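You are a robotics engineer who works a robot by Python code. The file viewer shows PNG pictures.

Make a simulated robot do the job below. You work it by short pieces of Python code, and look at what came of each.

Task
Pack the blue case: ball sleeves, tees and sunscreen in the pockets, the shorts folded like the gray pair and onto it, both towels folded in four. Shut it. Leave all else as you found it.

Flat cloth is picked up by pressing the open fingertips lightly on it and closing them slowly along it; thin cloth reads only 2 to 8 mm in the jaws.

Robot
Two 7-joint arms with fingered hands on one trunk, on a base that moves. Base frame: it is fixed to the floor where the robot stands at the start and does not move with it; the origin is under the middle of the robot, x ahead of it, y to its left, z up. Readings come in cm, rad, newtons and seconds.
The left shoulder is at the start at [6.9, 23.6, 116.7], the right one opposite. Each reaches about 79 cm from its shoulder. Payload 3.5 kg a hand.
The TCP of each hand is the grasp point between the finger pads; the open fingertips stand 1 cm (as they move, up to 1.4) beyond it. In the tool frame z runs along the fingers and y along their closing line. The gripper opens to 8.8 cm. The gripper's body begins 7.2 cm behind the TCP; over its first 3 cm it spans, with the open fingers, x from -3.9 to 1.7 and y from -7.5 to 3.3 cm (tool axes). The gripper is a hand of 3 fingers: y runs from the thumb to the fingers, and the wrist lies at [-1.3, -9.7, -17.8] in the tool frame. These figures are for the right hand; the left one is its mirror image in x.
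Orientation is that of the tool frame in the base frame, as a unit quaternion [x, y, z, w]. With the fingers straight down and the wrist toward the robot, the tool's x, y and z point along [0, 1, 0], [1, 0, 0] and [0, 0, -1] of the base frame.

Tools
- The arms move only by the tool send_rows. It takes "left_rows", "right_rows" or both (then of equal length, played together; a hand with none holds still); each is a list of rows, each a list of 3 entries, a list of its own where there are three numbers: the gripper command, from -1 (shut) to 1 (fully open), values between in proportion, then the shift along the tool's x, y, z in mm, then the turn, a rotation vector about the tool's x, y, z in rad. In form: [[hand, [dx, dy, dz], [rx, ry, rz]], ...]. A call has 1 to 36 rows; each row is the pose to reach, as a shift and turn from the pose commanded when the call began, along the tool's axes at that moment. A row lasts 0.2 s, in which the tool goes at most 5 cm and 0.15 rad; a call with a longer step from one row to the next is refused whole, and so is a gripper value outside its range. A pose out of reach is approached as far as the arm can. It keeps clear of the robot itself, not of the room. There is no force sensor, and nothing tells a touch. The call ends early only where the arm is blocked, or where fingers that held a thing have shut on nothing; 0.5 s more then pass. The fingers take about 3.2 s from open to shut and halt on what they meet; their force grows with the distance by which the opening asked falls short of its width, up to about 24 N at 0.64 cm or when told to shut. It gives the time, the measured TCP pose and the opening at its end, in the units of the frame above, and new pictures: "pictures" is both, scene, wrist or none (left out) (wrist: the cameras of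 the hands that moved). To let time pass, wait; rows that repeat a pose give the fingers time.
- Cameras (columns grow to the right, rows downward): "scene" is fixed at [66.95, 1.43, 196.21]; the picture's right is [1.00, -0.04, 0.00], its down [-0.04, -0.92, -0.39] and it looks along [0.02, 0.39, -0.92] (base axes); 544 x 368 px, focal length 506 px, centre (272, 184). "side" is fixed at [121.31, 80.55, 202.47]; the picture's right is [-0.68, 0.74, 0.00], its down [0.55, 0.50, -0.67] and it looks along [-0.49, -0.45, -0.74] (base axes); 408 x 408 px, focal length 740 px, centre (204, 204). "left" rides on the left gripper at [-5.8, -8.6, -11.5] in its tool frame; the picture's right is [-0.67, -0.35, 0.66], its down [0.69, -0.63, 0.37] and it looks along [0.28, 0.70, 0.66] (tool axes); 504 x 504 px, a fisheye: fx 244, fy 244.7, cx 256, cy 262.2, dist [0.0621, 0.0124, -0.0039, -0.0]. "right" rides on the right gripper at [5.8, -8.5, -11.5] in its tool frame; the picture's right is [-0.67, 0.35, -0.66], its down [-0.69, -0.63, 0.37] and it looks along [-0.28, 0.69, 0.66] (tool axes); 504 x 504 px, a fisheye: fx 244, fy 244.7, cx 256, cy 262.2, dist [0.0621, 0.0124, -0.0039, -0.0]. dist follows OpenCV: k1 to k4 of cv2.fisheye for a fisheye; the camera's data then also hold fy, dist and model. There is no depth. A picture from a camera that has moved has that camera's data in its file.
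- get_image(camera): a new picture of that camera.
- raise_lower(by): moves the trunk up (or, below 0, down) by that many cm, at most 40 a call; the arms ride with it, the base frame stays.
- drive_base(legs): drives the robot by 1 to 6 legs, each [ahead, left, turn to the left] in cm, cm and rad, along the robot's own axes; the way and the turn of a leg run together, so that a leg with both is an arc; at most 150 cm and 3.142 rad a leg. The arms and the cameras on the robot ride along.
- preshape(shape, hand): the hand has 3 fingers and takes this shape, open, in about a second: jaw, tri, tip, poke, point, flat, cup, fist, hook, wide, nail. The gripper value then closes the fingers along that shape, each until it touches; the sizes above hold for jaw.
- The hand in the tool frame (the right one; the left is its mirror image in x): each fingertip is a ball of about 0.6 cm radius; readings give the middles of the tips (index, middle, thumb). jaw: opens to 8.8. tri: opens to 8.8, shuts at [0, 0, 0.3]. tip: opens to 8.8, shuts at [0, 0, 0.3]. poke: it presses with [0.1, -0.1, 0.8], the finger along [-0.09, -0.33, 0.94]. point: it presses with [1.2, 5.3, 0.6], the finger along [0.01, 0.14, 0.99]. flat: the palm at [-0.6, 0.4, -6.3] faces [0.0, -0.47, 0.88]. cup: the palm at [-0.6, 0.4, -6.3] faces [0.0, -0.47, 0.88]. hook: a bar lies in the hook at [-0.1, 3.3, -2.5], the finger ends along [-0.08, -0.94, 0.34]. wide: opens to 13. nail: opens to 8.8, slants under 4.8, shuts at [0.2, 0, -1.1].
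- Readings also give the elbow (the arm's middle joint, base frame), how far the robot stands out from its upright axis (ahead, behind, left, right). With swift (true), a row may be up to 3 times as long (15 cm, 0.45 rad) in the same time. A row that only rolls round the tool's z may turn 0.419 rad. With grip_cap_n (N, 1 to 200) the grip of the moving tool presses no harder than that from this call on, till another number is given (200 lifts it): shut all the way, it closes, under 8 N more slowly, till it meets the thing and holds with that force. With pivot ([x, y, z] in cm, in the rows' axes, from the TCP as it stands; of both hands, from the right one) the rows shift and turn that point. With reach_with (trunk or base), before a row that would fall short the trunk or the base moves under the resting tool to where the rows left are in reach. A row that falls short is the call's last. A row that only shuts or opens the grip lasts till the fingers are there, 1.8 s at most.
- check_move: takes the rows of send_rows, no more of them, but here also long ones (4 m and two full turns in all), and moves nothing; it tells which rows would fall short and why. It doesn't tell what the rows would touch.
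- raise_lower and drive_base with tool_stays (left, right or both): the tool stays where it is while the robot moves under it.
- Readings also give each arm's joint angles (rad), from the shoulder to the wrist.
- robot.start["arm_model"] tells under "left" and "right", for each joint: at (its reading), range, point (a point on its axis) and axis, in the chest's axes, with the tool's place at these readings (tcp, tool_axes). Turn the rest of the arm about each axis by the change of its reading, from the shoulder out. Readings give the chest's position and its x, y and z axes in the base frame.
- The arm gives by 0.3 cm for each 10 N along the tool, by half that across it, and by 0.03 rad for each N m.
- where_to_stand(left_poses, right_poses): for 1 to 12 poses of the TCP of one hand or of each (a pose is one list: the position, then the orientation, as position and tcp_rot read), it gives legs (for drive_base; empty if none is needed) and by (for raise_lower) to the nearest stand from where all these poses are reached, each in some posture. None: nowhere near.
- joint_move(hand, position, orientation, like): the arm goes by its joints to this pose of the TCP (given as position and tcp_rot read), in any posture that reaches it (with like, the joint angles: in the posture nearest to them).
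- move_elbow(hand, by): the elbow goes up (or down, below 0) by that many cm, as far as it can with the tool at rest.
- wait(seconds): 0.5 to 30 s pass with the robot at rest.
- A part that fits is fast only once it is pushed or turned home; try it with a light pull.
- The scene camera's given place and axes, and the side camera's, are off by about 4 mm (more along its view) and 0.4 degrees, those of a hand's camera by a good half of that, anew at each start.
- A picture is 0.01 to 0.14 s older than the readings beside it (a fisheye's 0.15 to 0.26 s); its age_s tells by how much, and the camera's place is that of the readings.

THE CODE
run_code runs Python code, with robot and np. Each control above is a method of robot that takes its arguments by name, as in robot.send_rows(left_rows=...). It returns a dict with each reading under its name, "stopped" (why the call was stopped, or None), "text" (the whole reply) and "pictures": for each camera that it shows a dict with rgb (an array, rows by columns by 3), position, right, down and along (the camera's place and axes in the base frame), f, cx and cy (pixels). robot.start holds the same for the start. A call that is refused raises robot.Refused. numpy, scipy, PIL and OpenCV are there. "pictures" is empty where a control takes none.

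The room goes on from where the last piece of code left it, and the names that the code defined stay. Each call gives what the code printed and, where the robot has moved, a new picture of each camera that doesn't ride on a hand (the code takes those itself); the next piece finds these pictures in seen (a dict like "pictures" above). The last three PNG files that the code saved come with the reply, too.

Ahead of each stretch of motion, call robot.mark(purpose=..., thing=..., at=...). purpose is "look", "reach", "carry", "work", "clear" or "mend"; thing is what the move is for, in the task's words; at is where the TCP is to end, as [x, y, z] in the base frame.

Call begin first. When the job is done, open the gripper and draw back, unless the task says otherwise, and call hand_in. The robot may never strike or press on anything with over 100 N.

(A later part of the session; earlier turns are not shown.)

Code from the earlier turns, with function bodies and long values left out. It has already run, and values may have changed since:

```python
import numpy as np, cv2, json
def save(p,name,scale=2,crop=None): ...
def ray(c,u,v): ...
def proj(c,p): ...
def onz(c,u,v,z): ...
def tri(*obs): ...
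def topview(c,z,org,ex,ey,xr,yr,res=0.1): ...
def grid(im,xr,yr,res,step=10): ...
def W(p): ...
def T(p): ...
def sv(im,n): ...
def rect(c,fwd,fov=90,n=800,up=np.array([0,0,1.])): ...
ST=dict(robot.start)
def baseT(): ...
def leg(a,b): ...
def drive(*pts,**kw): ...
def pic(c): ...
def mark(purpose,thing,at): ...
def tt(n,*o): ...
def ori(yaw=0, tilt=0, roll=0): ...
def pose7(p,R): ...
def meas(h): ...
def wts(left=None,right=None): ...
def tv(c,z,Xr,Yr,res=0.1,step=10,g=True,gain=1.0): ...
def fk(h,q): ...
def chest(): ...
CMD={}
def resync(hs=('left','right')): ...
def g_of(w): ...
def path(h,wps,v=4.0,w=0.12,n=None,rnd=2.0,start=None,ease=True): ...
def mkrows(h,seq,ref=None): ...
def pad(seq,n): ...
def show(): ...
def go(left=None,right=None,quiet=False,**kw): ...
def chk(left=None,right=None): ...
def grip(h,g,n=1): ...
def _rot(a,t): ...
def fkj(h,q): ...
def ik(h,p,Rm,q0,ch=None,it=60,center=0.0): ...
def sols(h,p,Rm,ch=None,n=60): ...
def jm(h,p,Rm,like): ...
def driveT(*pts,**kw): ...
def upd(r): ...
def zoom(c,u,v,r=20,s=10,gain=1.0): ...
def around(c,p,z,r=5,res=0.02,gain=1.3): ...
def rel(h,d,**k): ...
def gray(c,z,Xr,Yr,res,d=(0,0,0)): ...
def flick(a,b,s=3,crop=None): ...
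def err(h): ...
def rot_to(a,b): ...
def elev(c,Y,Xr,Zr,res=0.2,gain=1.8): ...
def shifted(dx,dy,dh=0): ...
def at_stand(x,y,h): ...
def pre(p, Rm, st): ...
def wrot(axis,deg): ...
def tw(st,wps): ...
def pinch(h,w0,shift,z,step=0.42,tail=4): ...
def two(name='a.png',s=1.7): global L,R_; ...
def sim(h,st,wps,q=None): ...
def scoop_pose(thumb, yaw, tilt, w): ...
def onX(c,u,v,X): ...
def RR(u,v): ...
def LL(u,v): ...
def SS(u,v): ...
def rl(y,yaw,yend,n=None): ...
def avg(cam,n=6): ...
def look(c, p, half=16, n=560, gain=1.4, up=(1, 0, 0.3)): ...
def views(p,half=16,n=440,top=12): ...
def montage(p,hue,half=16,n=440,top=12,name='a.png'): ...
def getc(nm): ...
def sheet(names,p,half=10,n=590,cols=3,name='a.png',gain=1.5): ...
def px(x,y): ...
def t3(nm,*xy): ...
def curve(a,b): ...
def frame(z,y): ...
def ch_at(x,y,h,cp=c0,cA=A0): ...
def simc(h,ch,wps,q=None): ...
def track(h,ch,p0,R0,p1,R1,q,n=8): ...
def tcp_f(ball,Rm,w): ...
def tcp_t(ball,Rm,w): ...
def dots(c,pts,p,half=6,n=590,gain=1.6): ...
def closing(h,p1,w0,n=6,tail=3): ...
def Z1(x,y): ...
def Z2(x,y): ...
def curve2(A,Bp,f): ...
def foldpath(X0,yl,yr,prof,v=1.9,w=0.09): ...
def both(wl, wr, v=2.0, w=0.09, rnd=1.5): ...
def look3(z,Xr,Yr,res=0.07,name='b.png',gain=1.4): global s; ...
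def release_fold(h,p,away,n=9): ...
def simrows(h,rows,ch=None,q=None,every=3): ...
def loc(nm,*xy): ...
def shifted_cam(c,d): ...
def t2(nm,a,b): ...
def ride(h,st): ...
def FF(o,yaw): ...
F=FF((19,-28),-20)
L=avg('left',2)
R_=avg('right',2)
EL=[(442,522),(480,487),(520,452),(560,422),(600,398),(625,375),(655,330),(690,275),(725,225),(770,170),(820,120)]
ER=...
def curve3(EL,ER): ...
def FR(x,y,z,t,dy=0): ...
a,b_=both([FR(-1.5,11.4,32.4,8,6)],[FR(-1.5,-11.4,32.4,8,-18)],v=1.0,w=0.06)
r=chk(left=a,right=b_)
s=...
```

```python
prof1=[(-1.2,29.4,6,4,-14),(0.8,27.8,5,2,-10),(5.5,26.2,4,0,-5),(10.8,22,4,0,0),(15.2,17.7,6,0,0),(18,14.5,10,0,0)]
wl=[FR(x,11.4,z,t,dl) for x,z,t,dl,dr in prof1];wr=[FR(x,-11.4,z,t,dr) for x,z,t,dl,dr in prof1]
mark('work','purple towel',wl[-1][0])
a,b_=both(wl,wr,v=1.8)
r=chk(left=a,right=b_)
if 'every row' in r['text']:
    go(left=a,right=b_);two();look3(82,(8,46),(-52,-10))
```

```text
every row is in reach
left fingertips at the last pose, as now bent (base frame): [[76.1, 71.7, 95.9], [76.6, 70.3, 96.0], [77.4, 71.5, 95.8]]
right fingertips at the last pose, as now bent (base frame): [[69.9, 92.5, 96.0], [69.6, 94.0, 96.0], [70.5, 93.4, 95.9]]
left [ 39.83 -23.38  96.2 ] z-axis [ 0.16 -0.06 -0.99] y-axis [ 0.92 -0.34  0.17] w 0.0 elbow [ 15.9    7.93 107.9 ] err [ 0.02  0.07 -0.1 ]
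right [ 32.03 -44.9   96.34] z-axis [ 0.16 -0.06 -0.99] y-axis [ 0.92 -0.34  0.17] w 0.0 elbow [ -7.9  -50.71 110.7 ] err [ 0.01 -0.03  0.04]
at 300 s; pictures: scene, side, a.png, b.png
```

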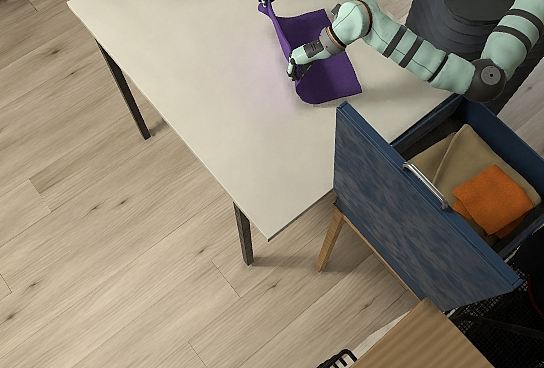

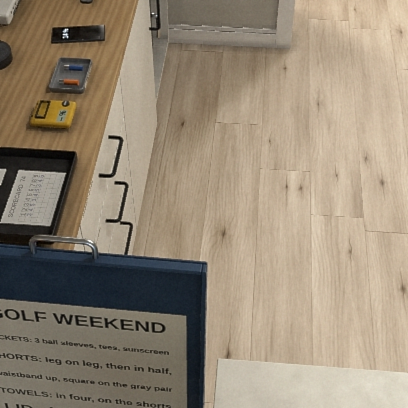

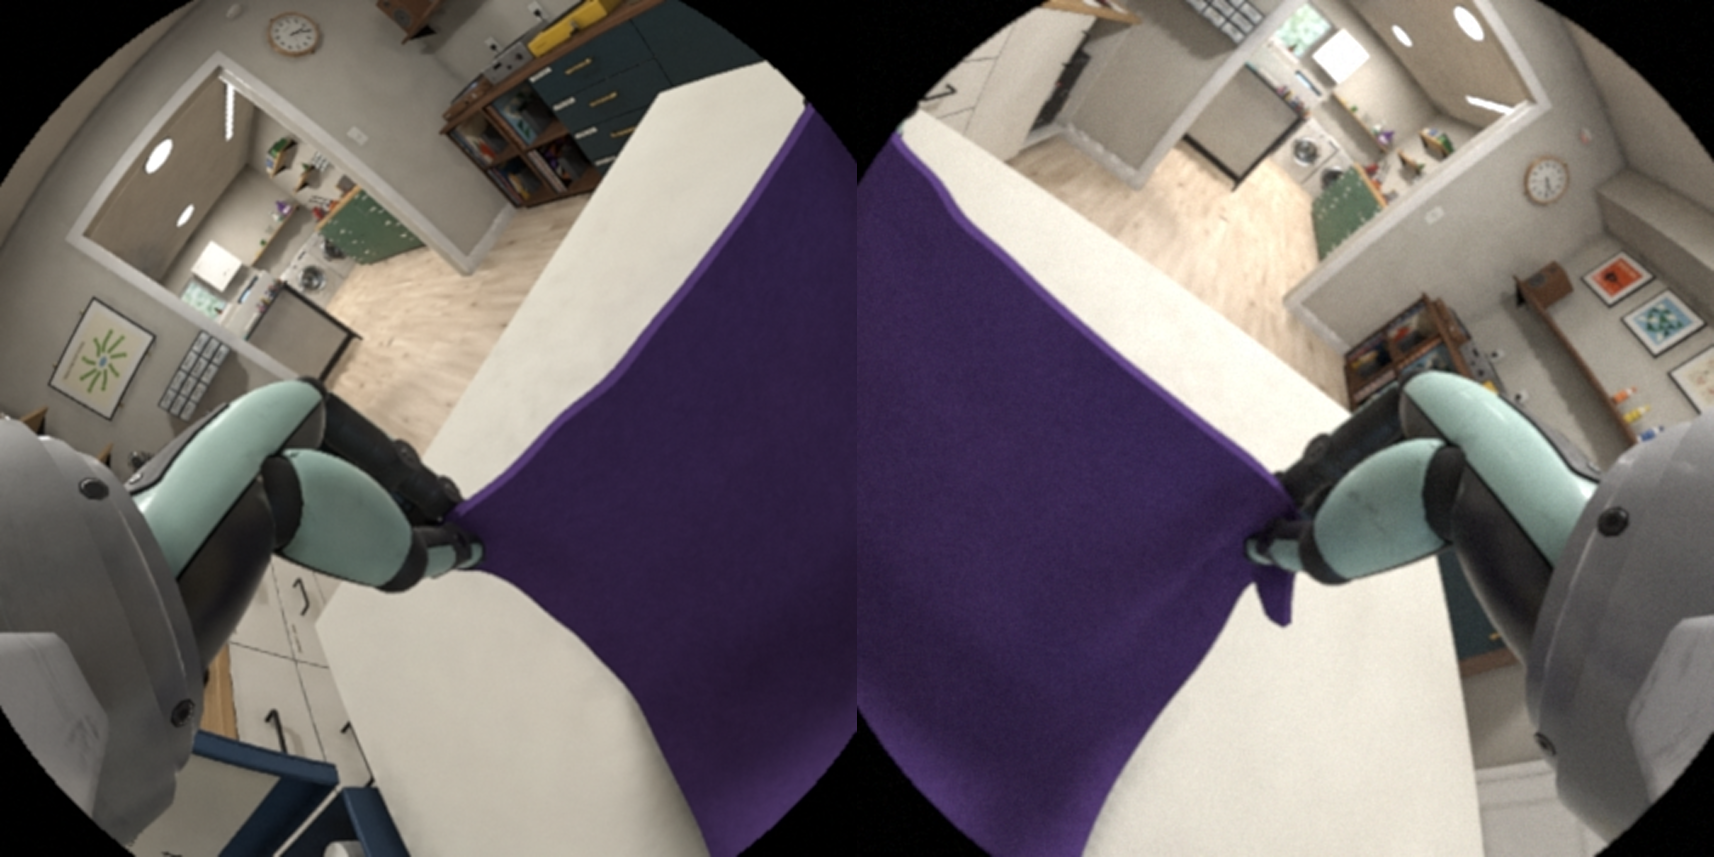

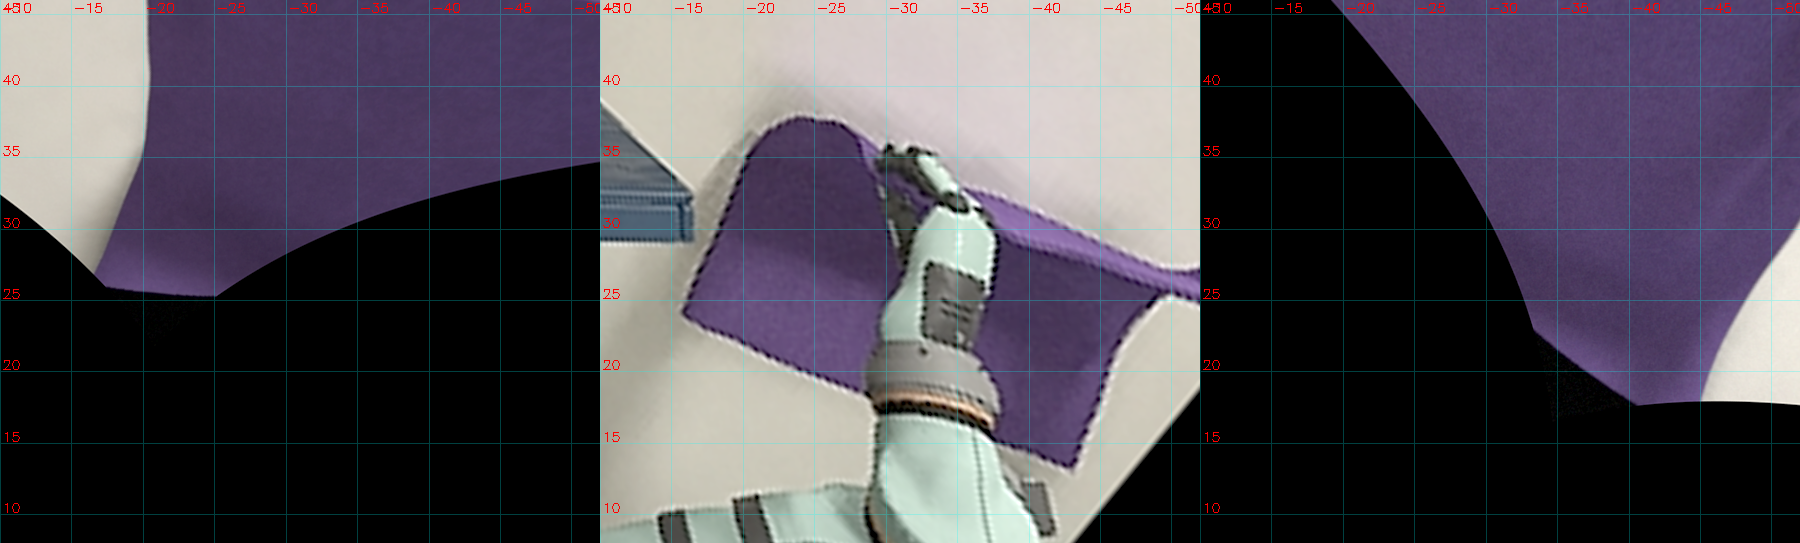

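```python
prof2=[(16,13,18),(11.5,11,28),(6.5,7.4,37),(2.8,4.3,40),(0.9,2.7,40)]
wl=[FR(x,11.4,z,t) for x,z,t in prof2];wr=[FR(x-0.7*min(1,(i+1)/3),-11.4,z,t) for i,(x,z,t) in enumerate(prof2)]
a,b_=both(wl,wr,v=1.8)
r=chk(left=a,right=b_);simrows('left',a,every=4);simrows('right',b_,every=4)
```

```text
every row is in reach
left fingertips at the last pose, as now bent (base frame): [[92.3, 76.7, 84.3], [92.8, 75.3, 84.3], [93.3, 76.5, 83.6]]
right fingertips at the last pose, as now bent (base frame): [[86.7, 97.6, 84.3], [86.4, 99.2, 84.1], [87.2, 98.5, 83.7]]
l [ 39.15 -23.2   95.77] [ 0.94  1.   -0.68  1.69  0.97 -1.43  1.39] 0.0 el [ 15.6    8.66 107.06]
l [ 33.54 -21.16  92.6 ] [ 0.63  1.04 -0.66  2.02  0.45 -1.38  1.67] 0.0 el [ 11.56  13.81 102.69]
l [ 28.21 -19.22  88.49] [ 0.38  0.98 -0.7   2.14 -0.01 -1.37  1.83] 0.0 el [ 6.68 16.62 98.41]
l [ 23.74 -17.6   84.5 ] [ 0.21  0.91 -0.74  2.16 -0.29 -1.35  1.91] 0.0 el [ 2.45 18.22 95.85]
r [ 31.27 -44.6   95.77] [ 1.44  0.22 -0.99  1.01  0.85 -1.28  1.32] 0.0 el [ -8.44 -51.75 109.45]
r [ 25.3  -42.42  92.6 ] [ 1.18  0.34 -1.09  1.52  0.41 -1.41  1.7 ] 0.0 el [-13.48 -55.78 102.81]
r [ 19.76 -40.41  88.49] [ 0.96  0.37 -1.18  1.7   0.05 -1.49  1.87] 0.0 el [-18.08 -55.89  97.3 ]
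r [ 15.29 -38.78  84.5 ] [ 0.8   0.36 -1.24  1.76 -0.15 -1.51  1.93] 0.0 el [-21.87 -54.99  93.69]
at 300 s; pictures: scene, side
```

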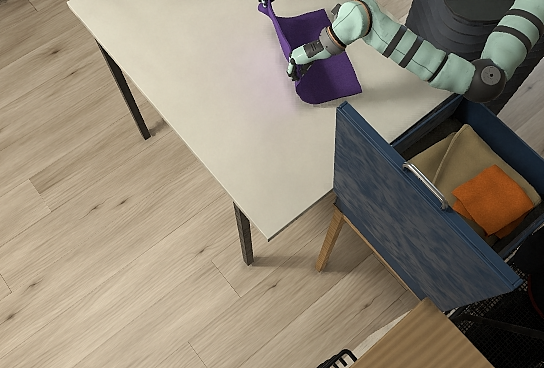

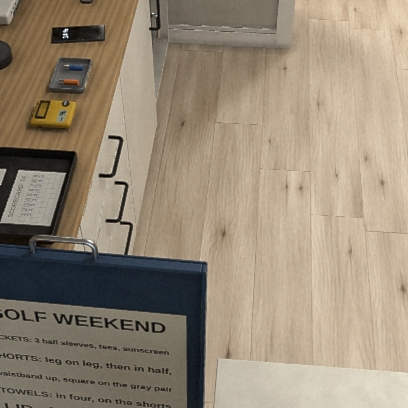

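```python
mark('work','purple towel',wl[-1][0])
go(left=a,right=b_);two();look3(82,(8,46),(-52,-10))
```

```text
left [ 23.78 -17.51  84.49] z-axis [ 0.6  -0.22 -0.77] y-axis [ 0.72 -0.26  0.64] w 0.0 elbow [ 3.26 18.4  96.6 ] err [ 0.04  0.08 -0.01]
right [ 15.29 -38.79  84.49] z-axis [ 0.6  -0.22 -0.77] y-axis [ 0.72 -0.26  0.64] w 0.0 elbow [-21.29 -55.62  94.5 ] err [ 0.   -0.01 -0.01]
at 303 s; pictures: scene, side, a.png, b.png
```

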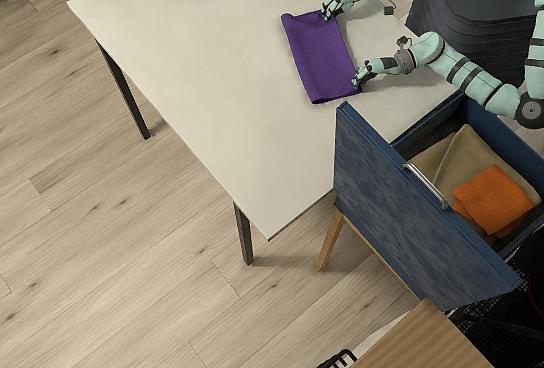

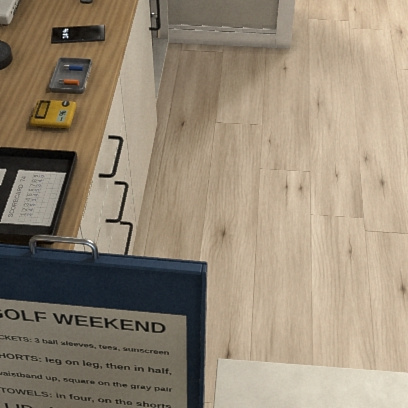

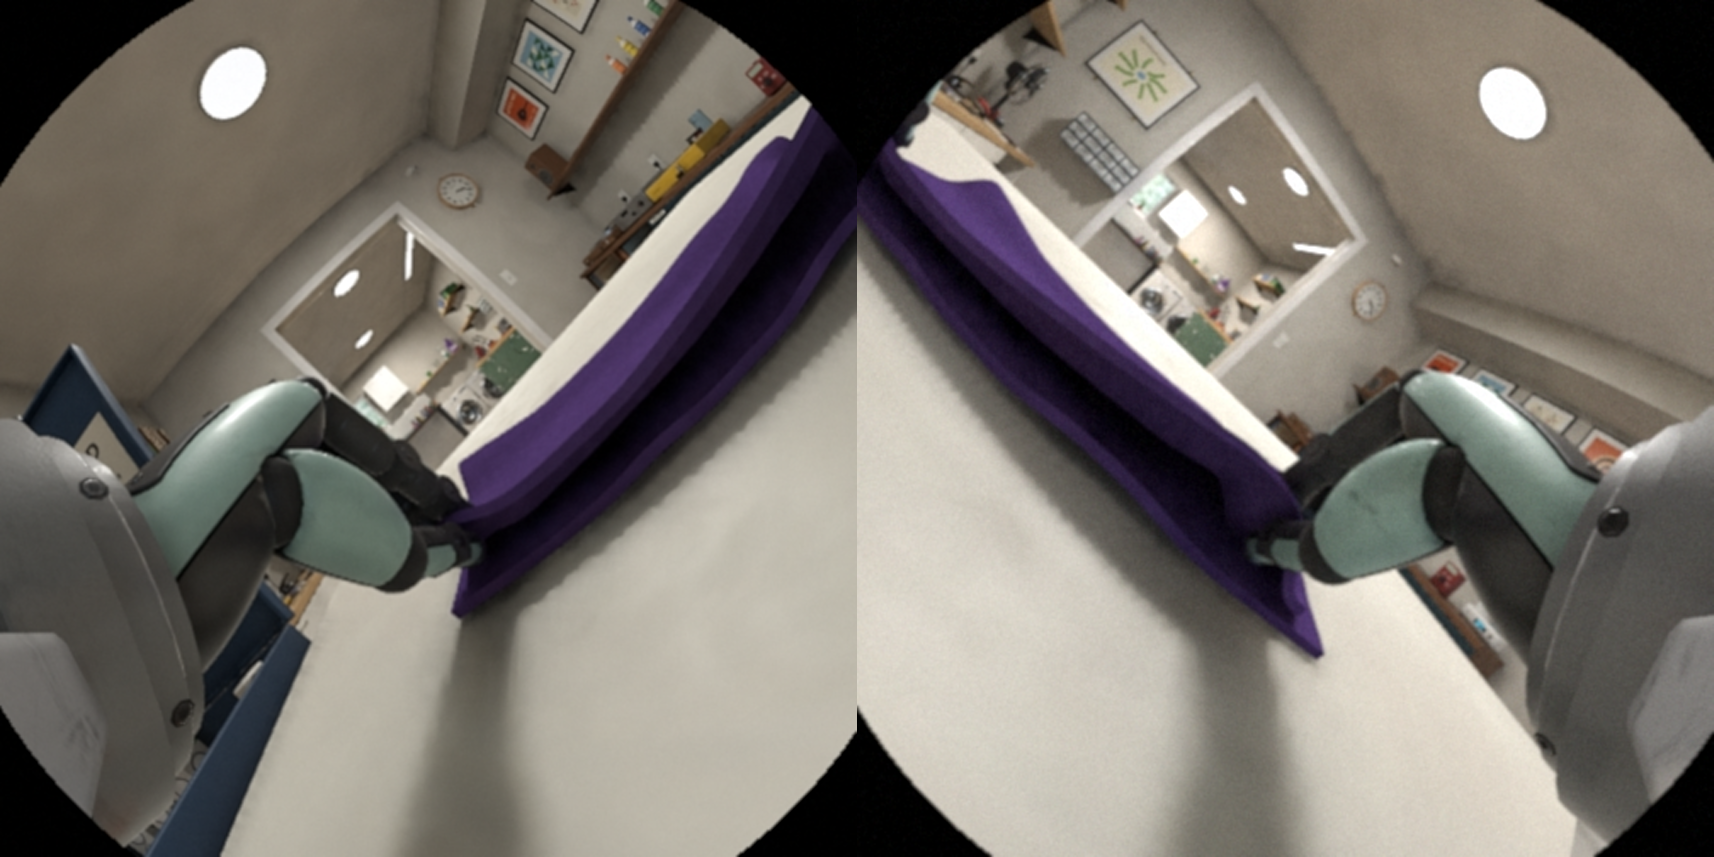

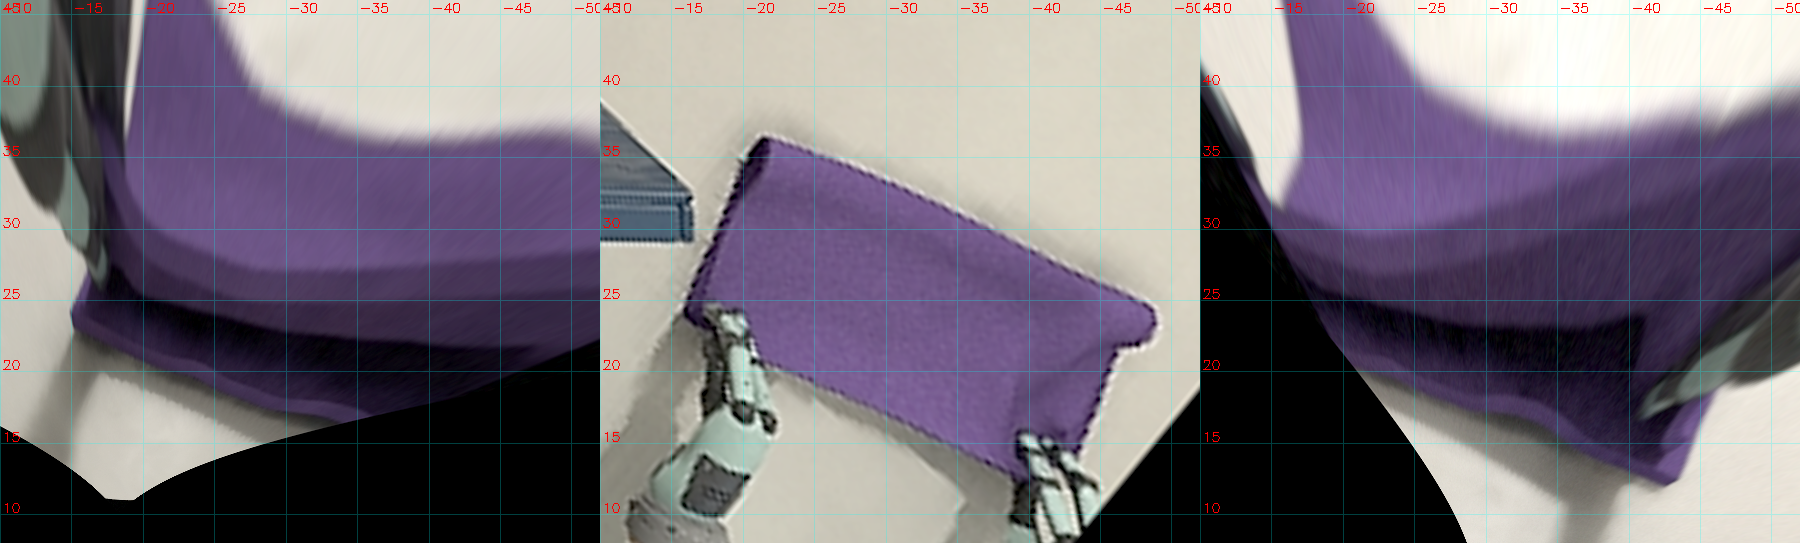

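```python
R_=avg('right',3);s=avg('scene',3)
sheet([R_,shifted_cam(s,(-0.6,0.4))],(16,-41.5,83),half=7,n=800,cols=2,gain=2.4)
```

```text
at 303 s; pictures: a.png
```

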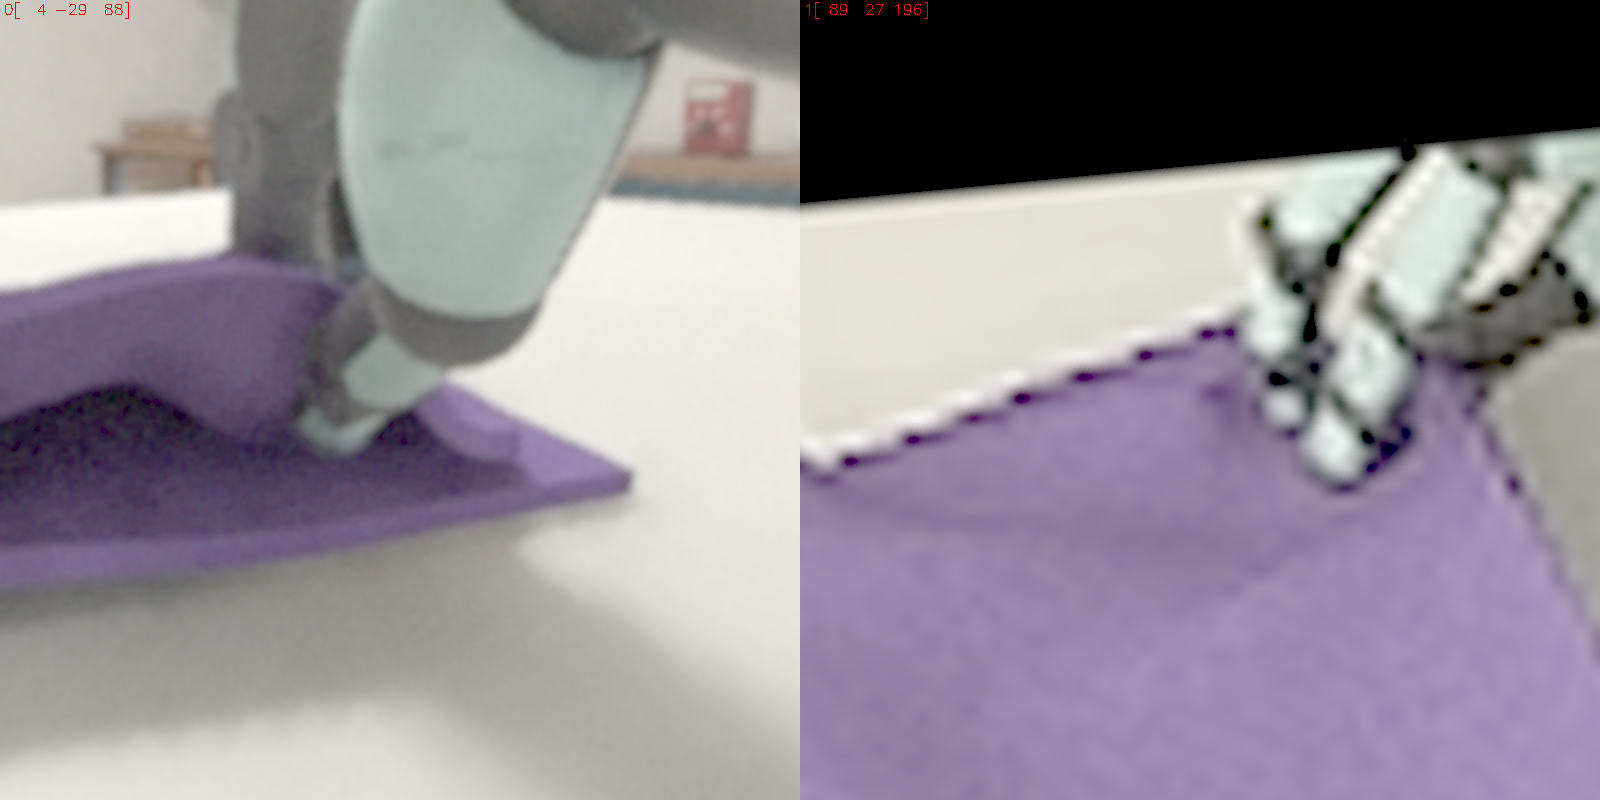

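```python
ex=np.array([np.cos(np.radians(-20)),np.sin(np.radians(-20)),0])
def release2(h,away,n):
    p,Rm=CMD[h];u=np.array([0,0,1.])
    s1=[(g_of(1.5),p+0.1*u-0.1*ex,Rm),(g_of(2.0),p+0.3*u-0.1*ex,Rm),(g_of(2.0),p+0.5*u-0.2*ex,Rm),(g_of(2.0),p+0.6*u-0.5*ex,Rm),(g_of(2.0),p+0.6*u-1.3*ex,Rm),(g_of(2.0),p+0.8*u-2.3*ex,Rm),(g_of(2.0),p+1.6*u-3.3*ex,Rm)]
    return s1+path(h,away,v=3.5,w=0.12,start=(s1[-1][1],Rm,s1[-1][0]),n=n)
mark('clear','purple towel',(24.5,-30,95))
a=release2('left',[(F(-3,10,8.5,0)[0],ori(-35,22),g_of(3)),((24.5,-30,95),ori(-102,0),g_of(7.6))],17)
b_=release2('right',[(F(-4,-13,8.5,0)[0],ori(-20,28),g_of(3)),((8,-52,97),ori(-20,15),g_of(3.4))],17)
r=chk(left=a,right=b_);simrows('left',a,every=4)
if 'every row' in r['text']:
    go(left=a,right=b_);two();look3(82.4,(8,46),(-52,-10))
```

```text
every row is in reach
left fingertips at the last pose, as now bent (base frame): [[85.2, 86.1, 94.5], [83.9, 85.3, 94.6], [85.2, 84.9, 94.6]]
right fingertips at the last pose, as now bent (base frame): [[84.6, 112.6, 96.7], [84.4, 114.2, 96.6], [85.3, 113.6, 96.4]]
l [ 23.65 -17.56  84.6 ] [ 0.23  0.94 -0.77  2.17 -0.27 -1.37  1.95] 0.0 el [ 3.04 18.28 96.4 ]
l [ 22.52 -17.15  85.1 ] [ 0.18  0.92 -0.74  2.21 -0.28 -1.38  1.91] 0.0 el [ 1.81 18.82 95.88]
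l [ 20.24 -16.9   87.73] [ 0.17  1.02 -0.65  2.38 -0.01 -1.38  1.74] 0.0 el [ 2.56 20.56 98.24]
l [ 20.23 -19.18  90.91] [ 0.41  1.25 -0.61  2.38  0.59 -1.17  1.41] 0.0 el [  8.19  20.51 105.75]
l [ 21.87 -23.32  92.47] [ 0.78  1.31 -0.82  2.17  1.09 -0.86  0.79] 0.0 el [ 12.52  17.1  110.72]
l [ 23.5  -27.46  94.04] [ 1.09  1.19 -0.98  1.85  1.79 -0.95  0.05] 0.0 el [ 15.93  11.11 112.59]
l [ 24.5 -30.   95. ] [ 1.2   1.04 -0.98  1.59  2.09 -1.22 -0.23] 0.0 el [ 17.36   6.   112.24]
left [ 24.56 -29.9   94.88] z-axis [-0. -0. -1.] y-axis [-0.21 -0.98  0.  ] w 7.81 elbow [ 17.47   6.36 113.6 ] err [ 0.06  0.1  -0.12]
right [  8.03 -52.01  96.93] z-axis [ 0.24 -0.09 -0.97] y-axis [ 0.91 -0.33  0.26] w 3.28 elbow [-26.62 -65.13 101.3 ] err [ 0.03 -0.01 -0.07]
at 309 s; pictures: scene, side, a.png, b.png
```

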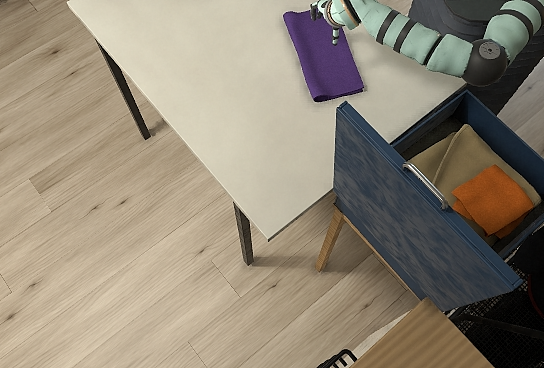

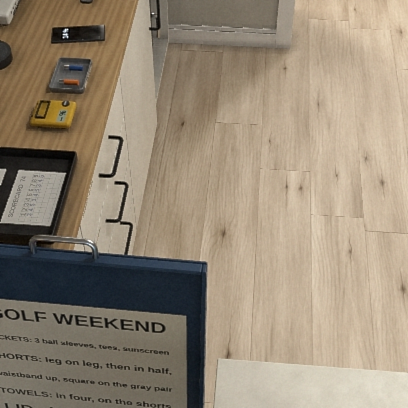

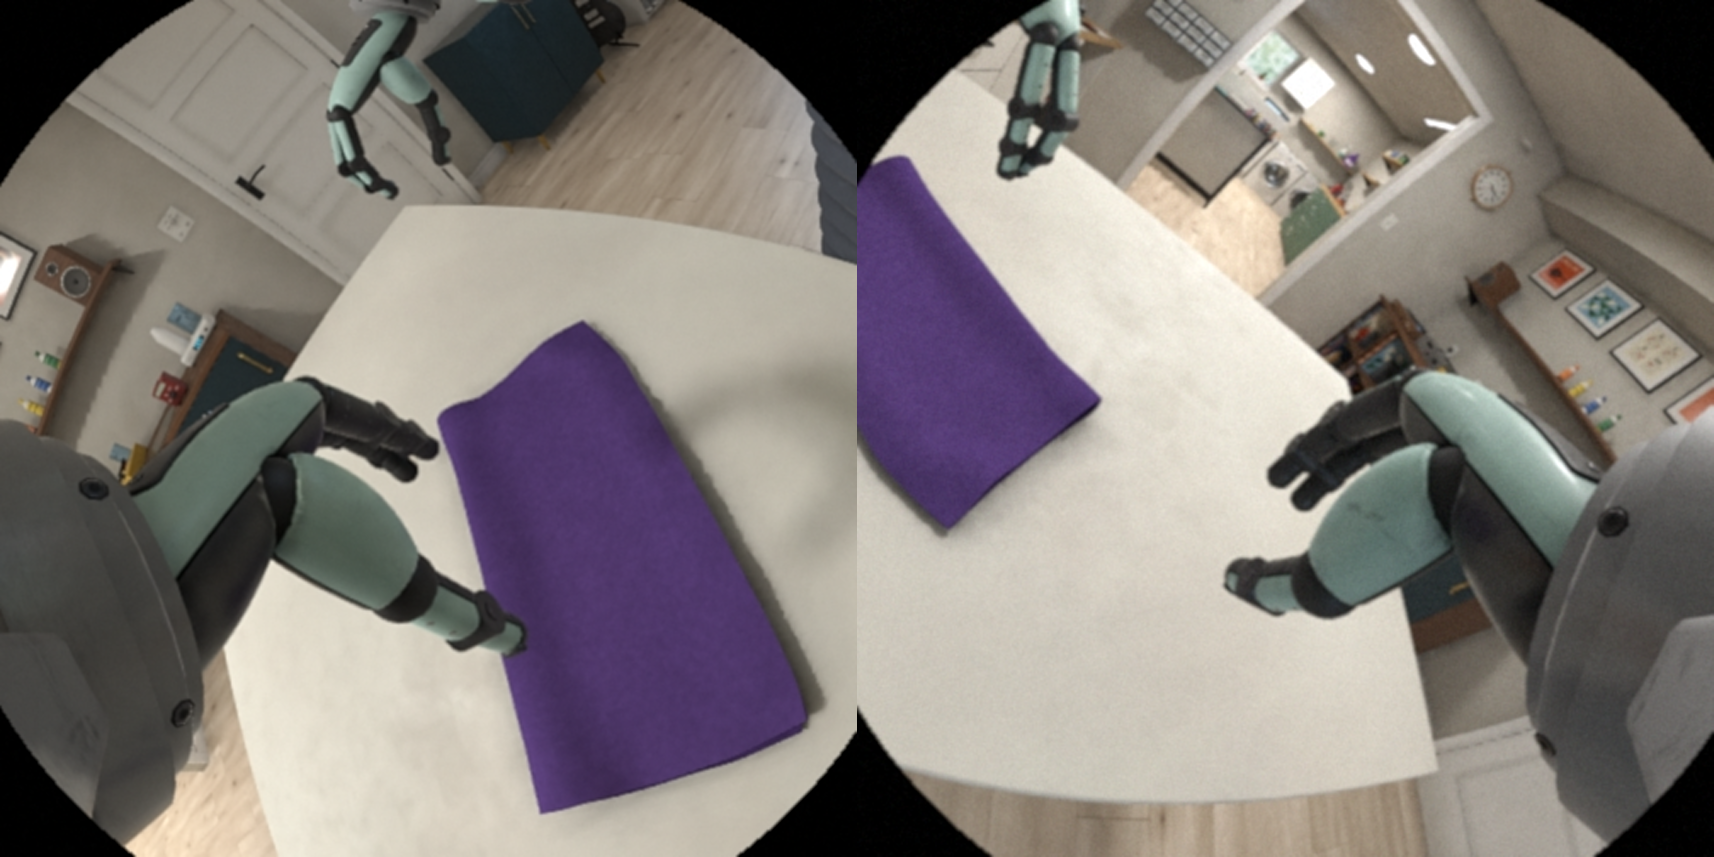

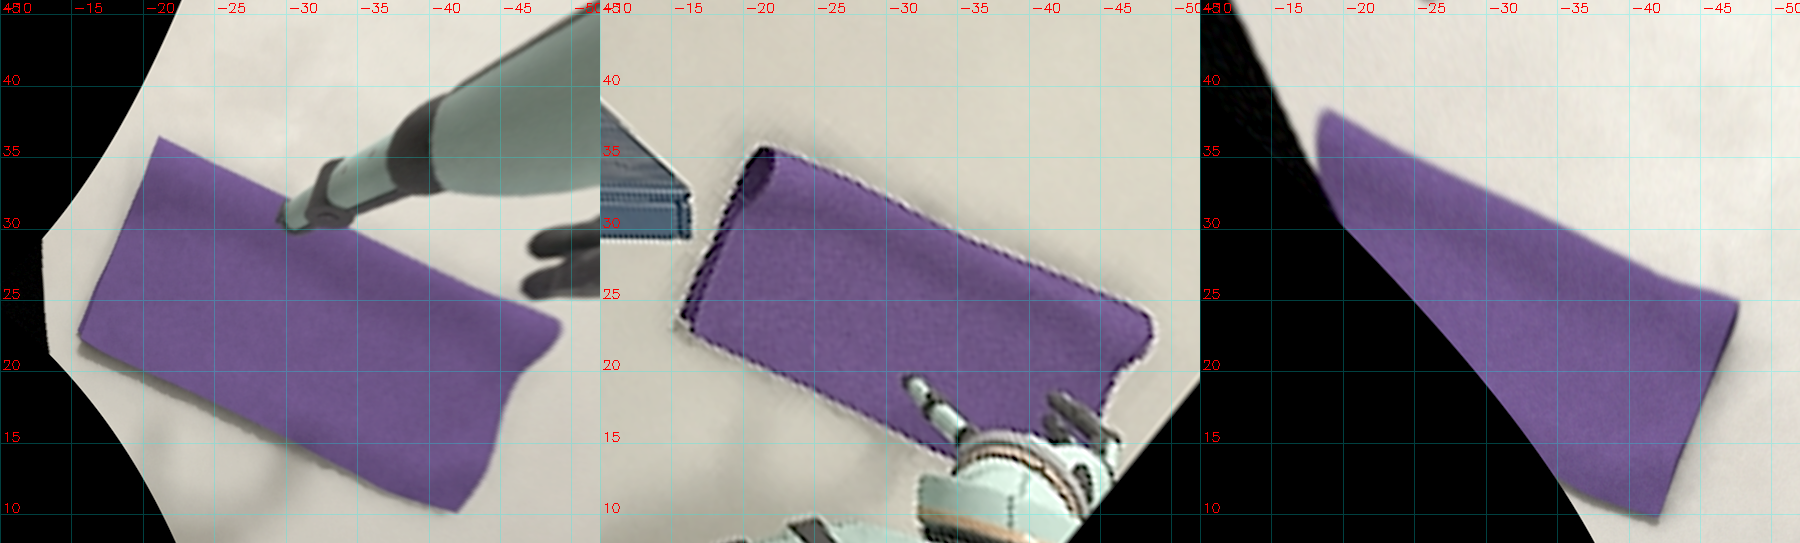

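```python
P42=dict(L=L,R=R_,S=s)
c=np.array([22.9,-31.4,0])
mark('reach','purple towel',c+[0,0,83.05])
a=path('left',[(c+[0,0,86],ori(-115),g_of(7.6),3),(c+[0,0,84],None,None,1.2),(c+[0,0,83.05],None,None,0.45)],v=3,rnd=0.5)
go(left=a)
L=pic('left');save(L,'a.png',1.7)
```

```text
left [ 22.94 -31.44  83.37] z-axis [ 0. -0. -1.] y-axis [-0.42 -0.91  0.  ] w 7.55 elbow [ 16.45   2.87 106.7 ] err [ 0.04 -0.04  0.32]
right [  7.93 -52.03  96.96] z-axis [ 0.24 -0.09 -0.97] y-axis [ 0.91 -0.33  0.26] w 3.28 elbow [-26.7  -65.07 101.3 ] err [-0.07 -0.03 -0.04]
at 311 s; pictures: scene, side, a.png
```

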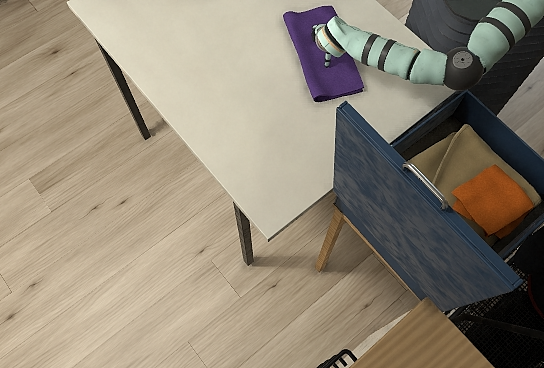

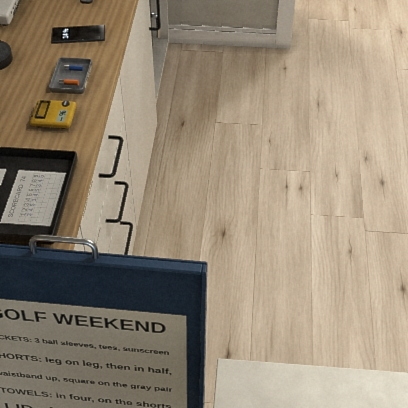

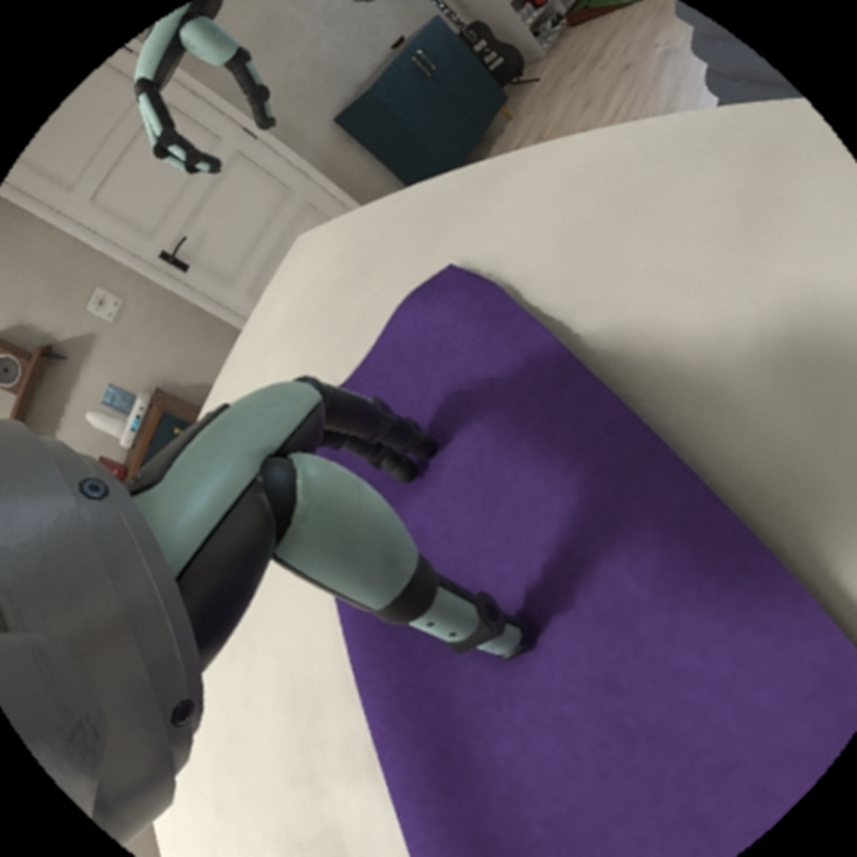

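```python
go(left=pinch('left',7.55,(0,0,0),83.05))
two();look3(82.4,(8,46),(-52,-10))
print([ST[k] for k in ST if 'tip' in k])
```

```text
left [ 22.92 -31.41  83.36] z-axis [ 0.   -0.01 -1.  ] y-axis [-0.42 -0.91  0.  ] w 1.3 elbow [ 16.45   2.87 106.6 ] err [ 0.02 -0.01  0.31]
right [  7.93 -52.03  97.  ] z-axis [ 0.24 -0.09 -0.97] y-axis [ 0.91 -0.33  0.26] w 3.28 elbow [-26.62 -65.13 101.3 ] err [-0.07 -0.03  0.  ]
[[[-0.43, 1.38, 0.29], [0.87, 1.26, 0.17], [0.0, -0.72, 0.1]], [[0.48, 2.3, 0.39], [-0.95, 2.21, 0.46], [0.0, -2.37, 0.17]]]
at 317 s; pictures: scene, side, a.png, b.png
```

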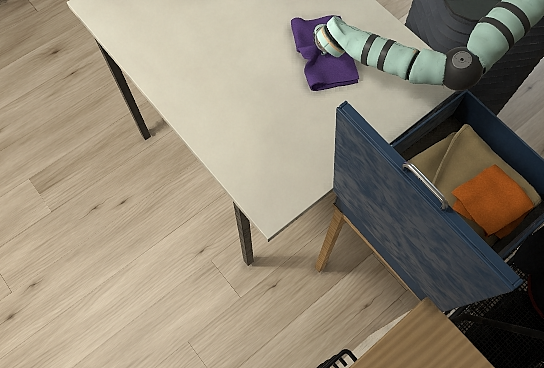

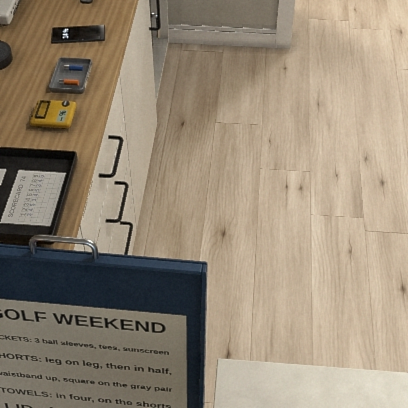

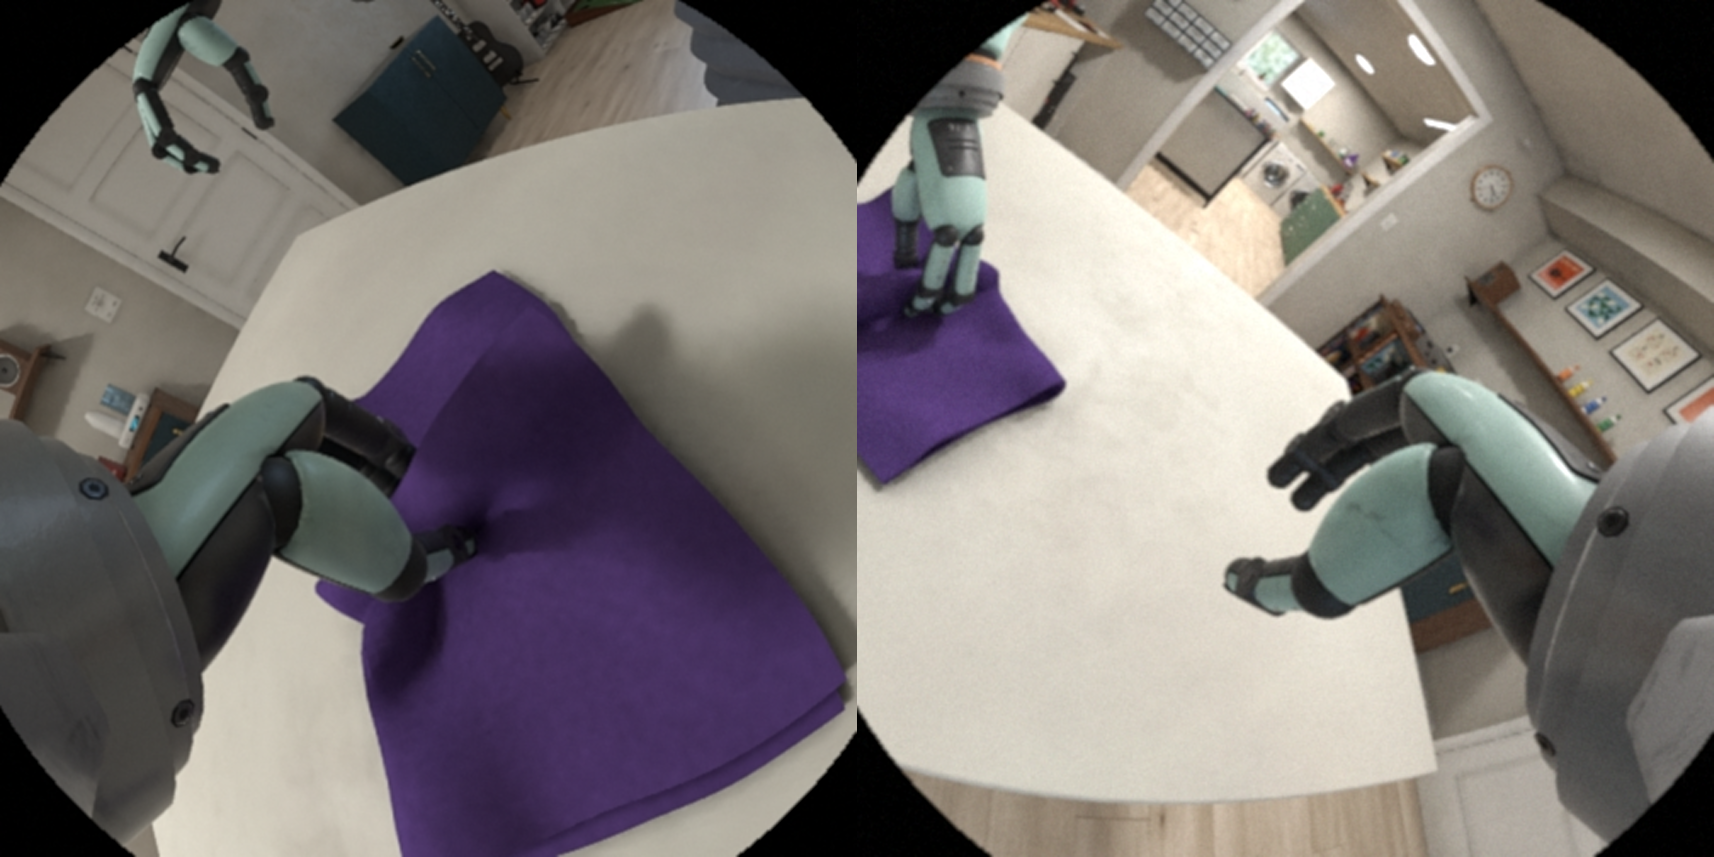

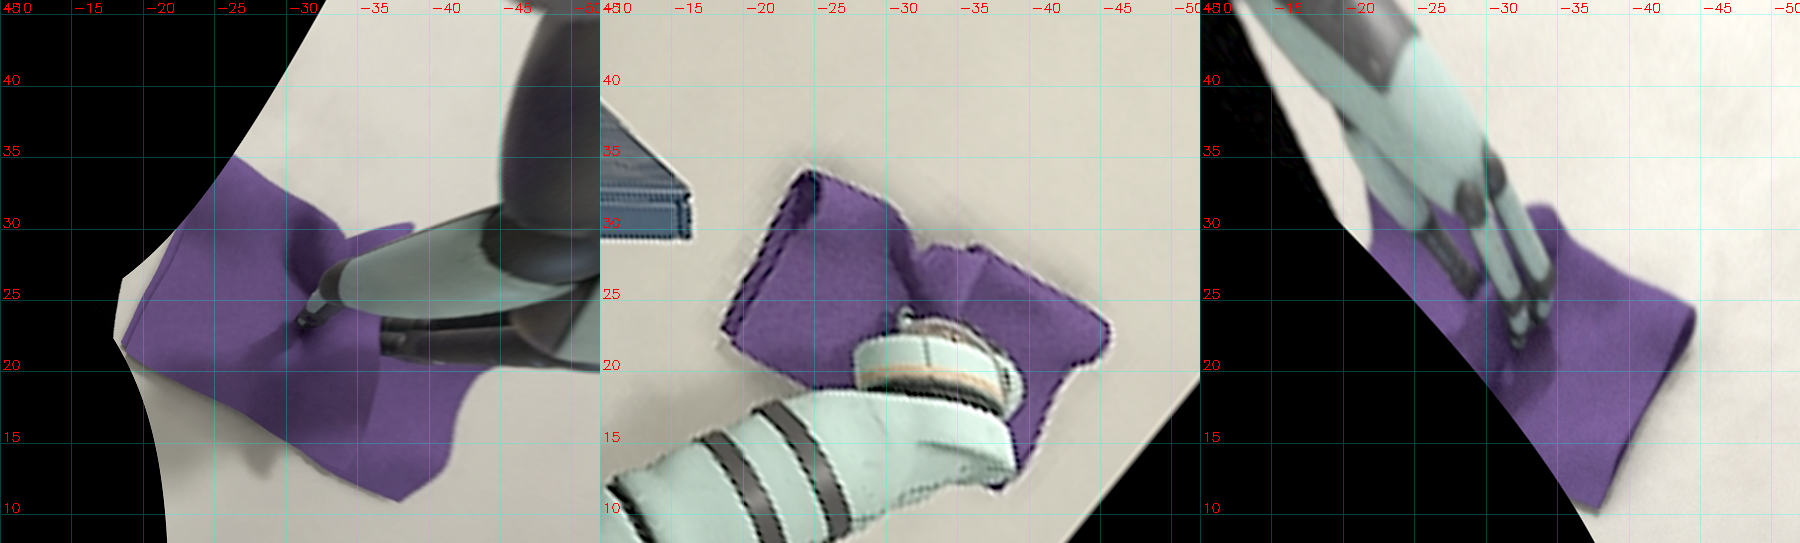

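```python
mark('carry','purple towel',(23.5,-26,103))
a=path('left',[(c+[0,0,86],None,None,1.3),(c+[0,0.2,96],ori(-113,0),None,2.2),((23.5,-26,103),ori(-92,4))],v=2.5,rnd=2)
go(left=a)
two();s=pic('scene');P43=dict(L=L,R=R_,S=s);sc=shifted_cam(s,(-0.6,0.4))
sheet([R_,L,sc],(23.5,-26,97),half=13,gain=2.0,name='b.png')
```

```text
left [ 23.58 -25.98 102.91] z-axis [ 0.   -0.07 -1.  ] y-axis [-0.04 -1.    0.07] w 1.08 elbow [ 15.74  12.19 118.6 ] err [ 0.08  0.02 -0.09]
right [  8.05 -52.03  96.95] z-axis [ 0.24 -0.09 -0.97] y-axis [ 0.91 -0.33  0.26] w 3.28 elbow [-26.62 -65.13 101.3 ] err [ 0.05 -0.03 -0.05]
at 322 s; pictures: scene, side, a.png, b.png
```

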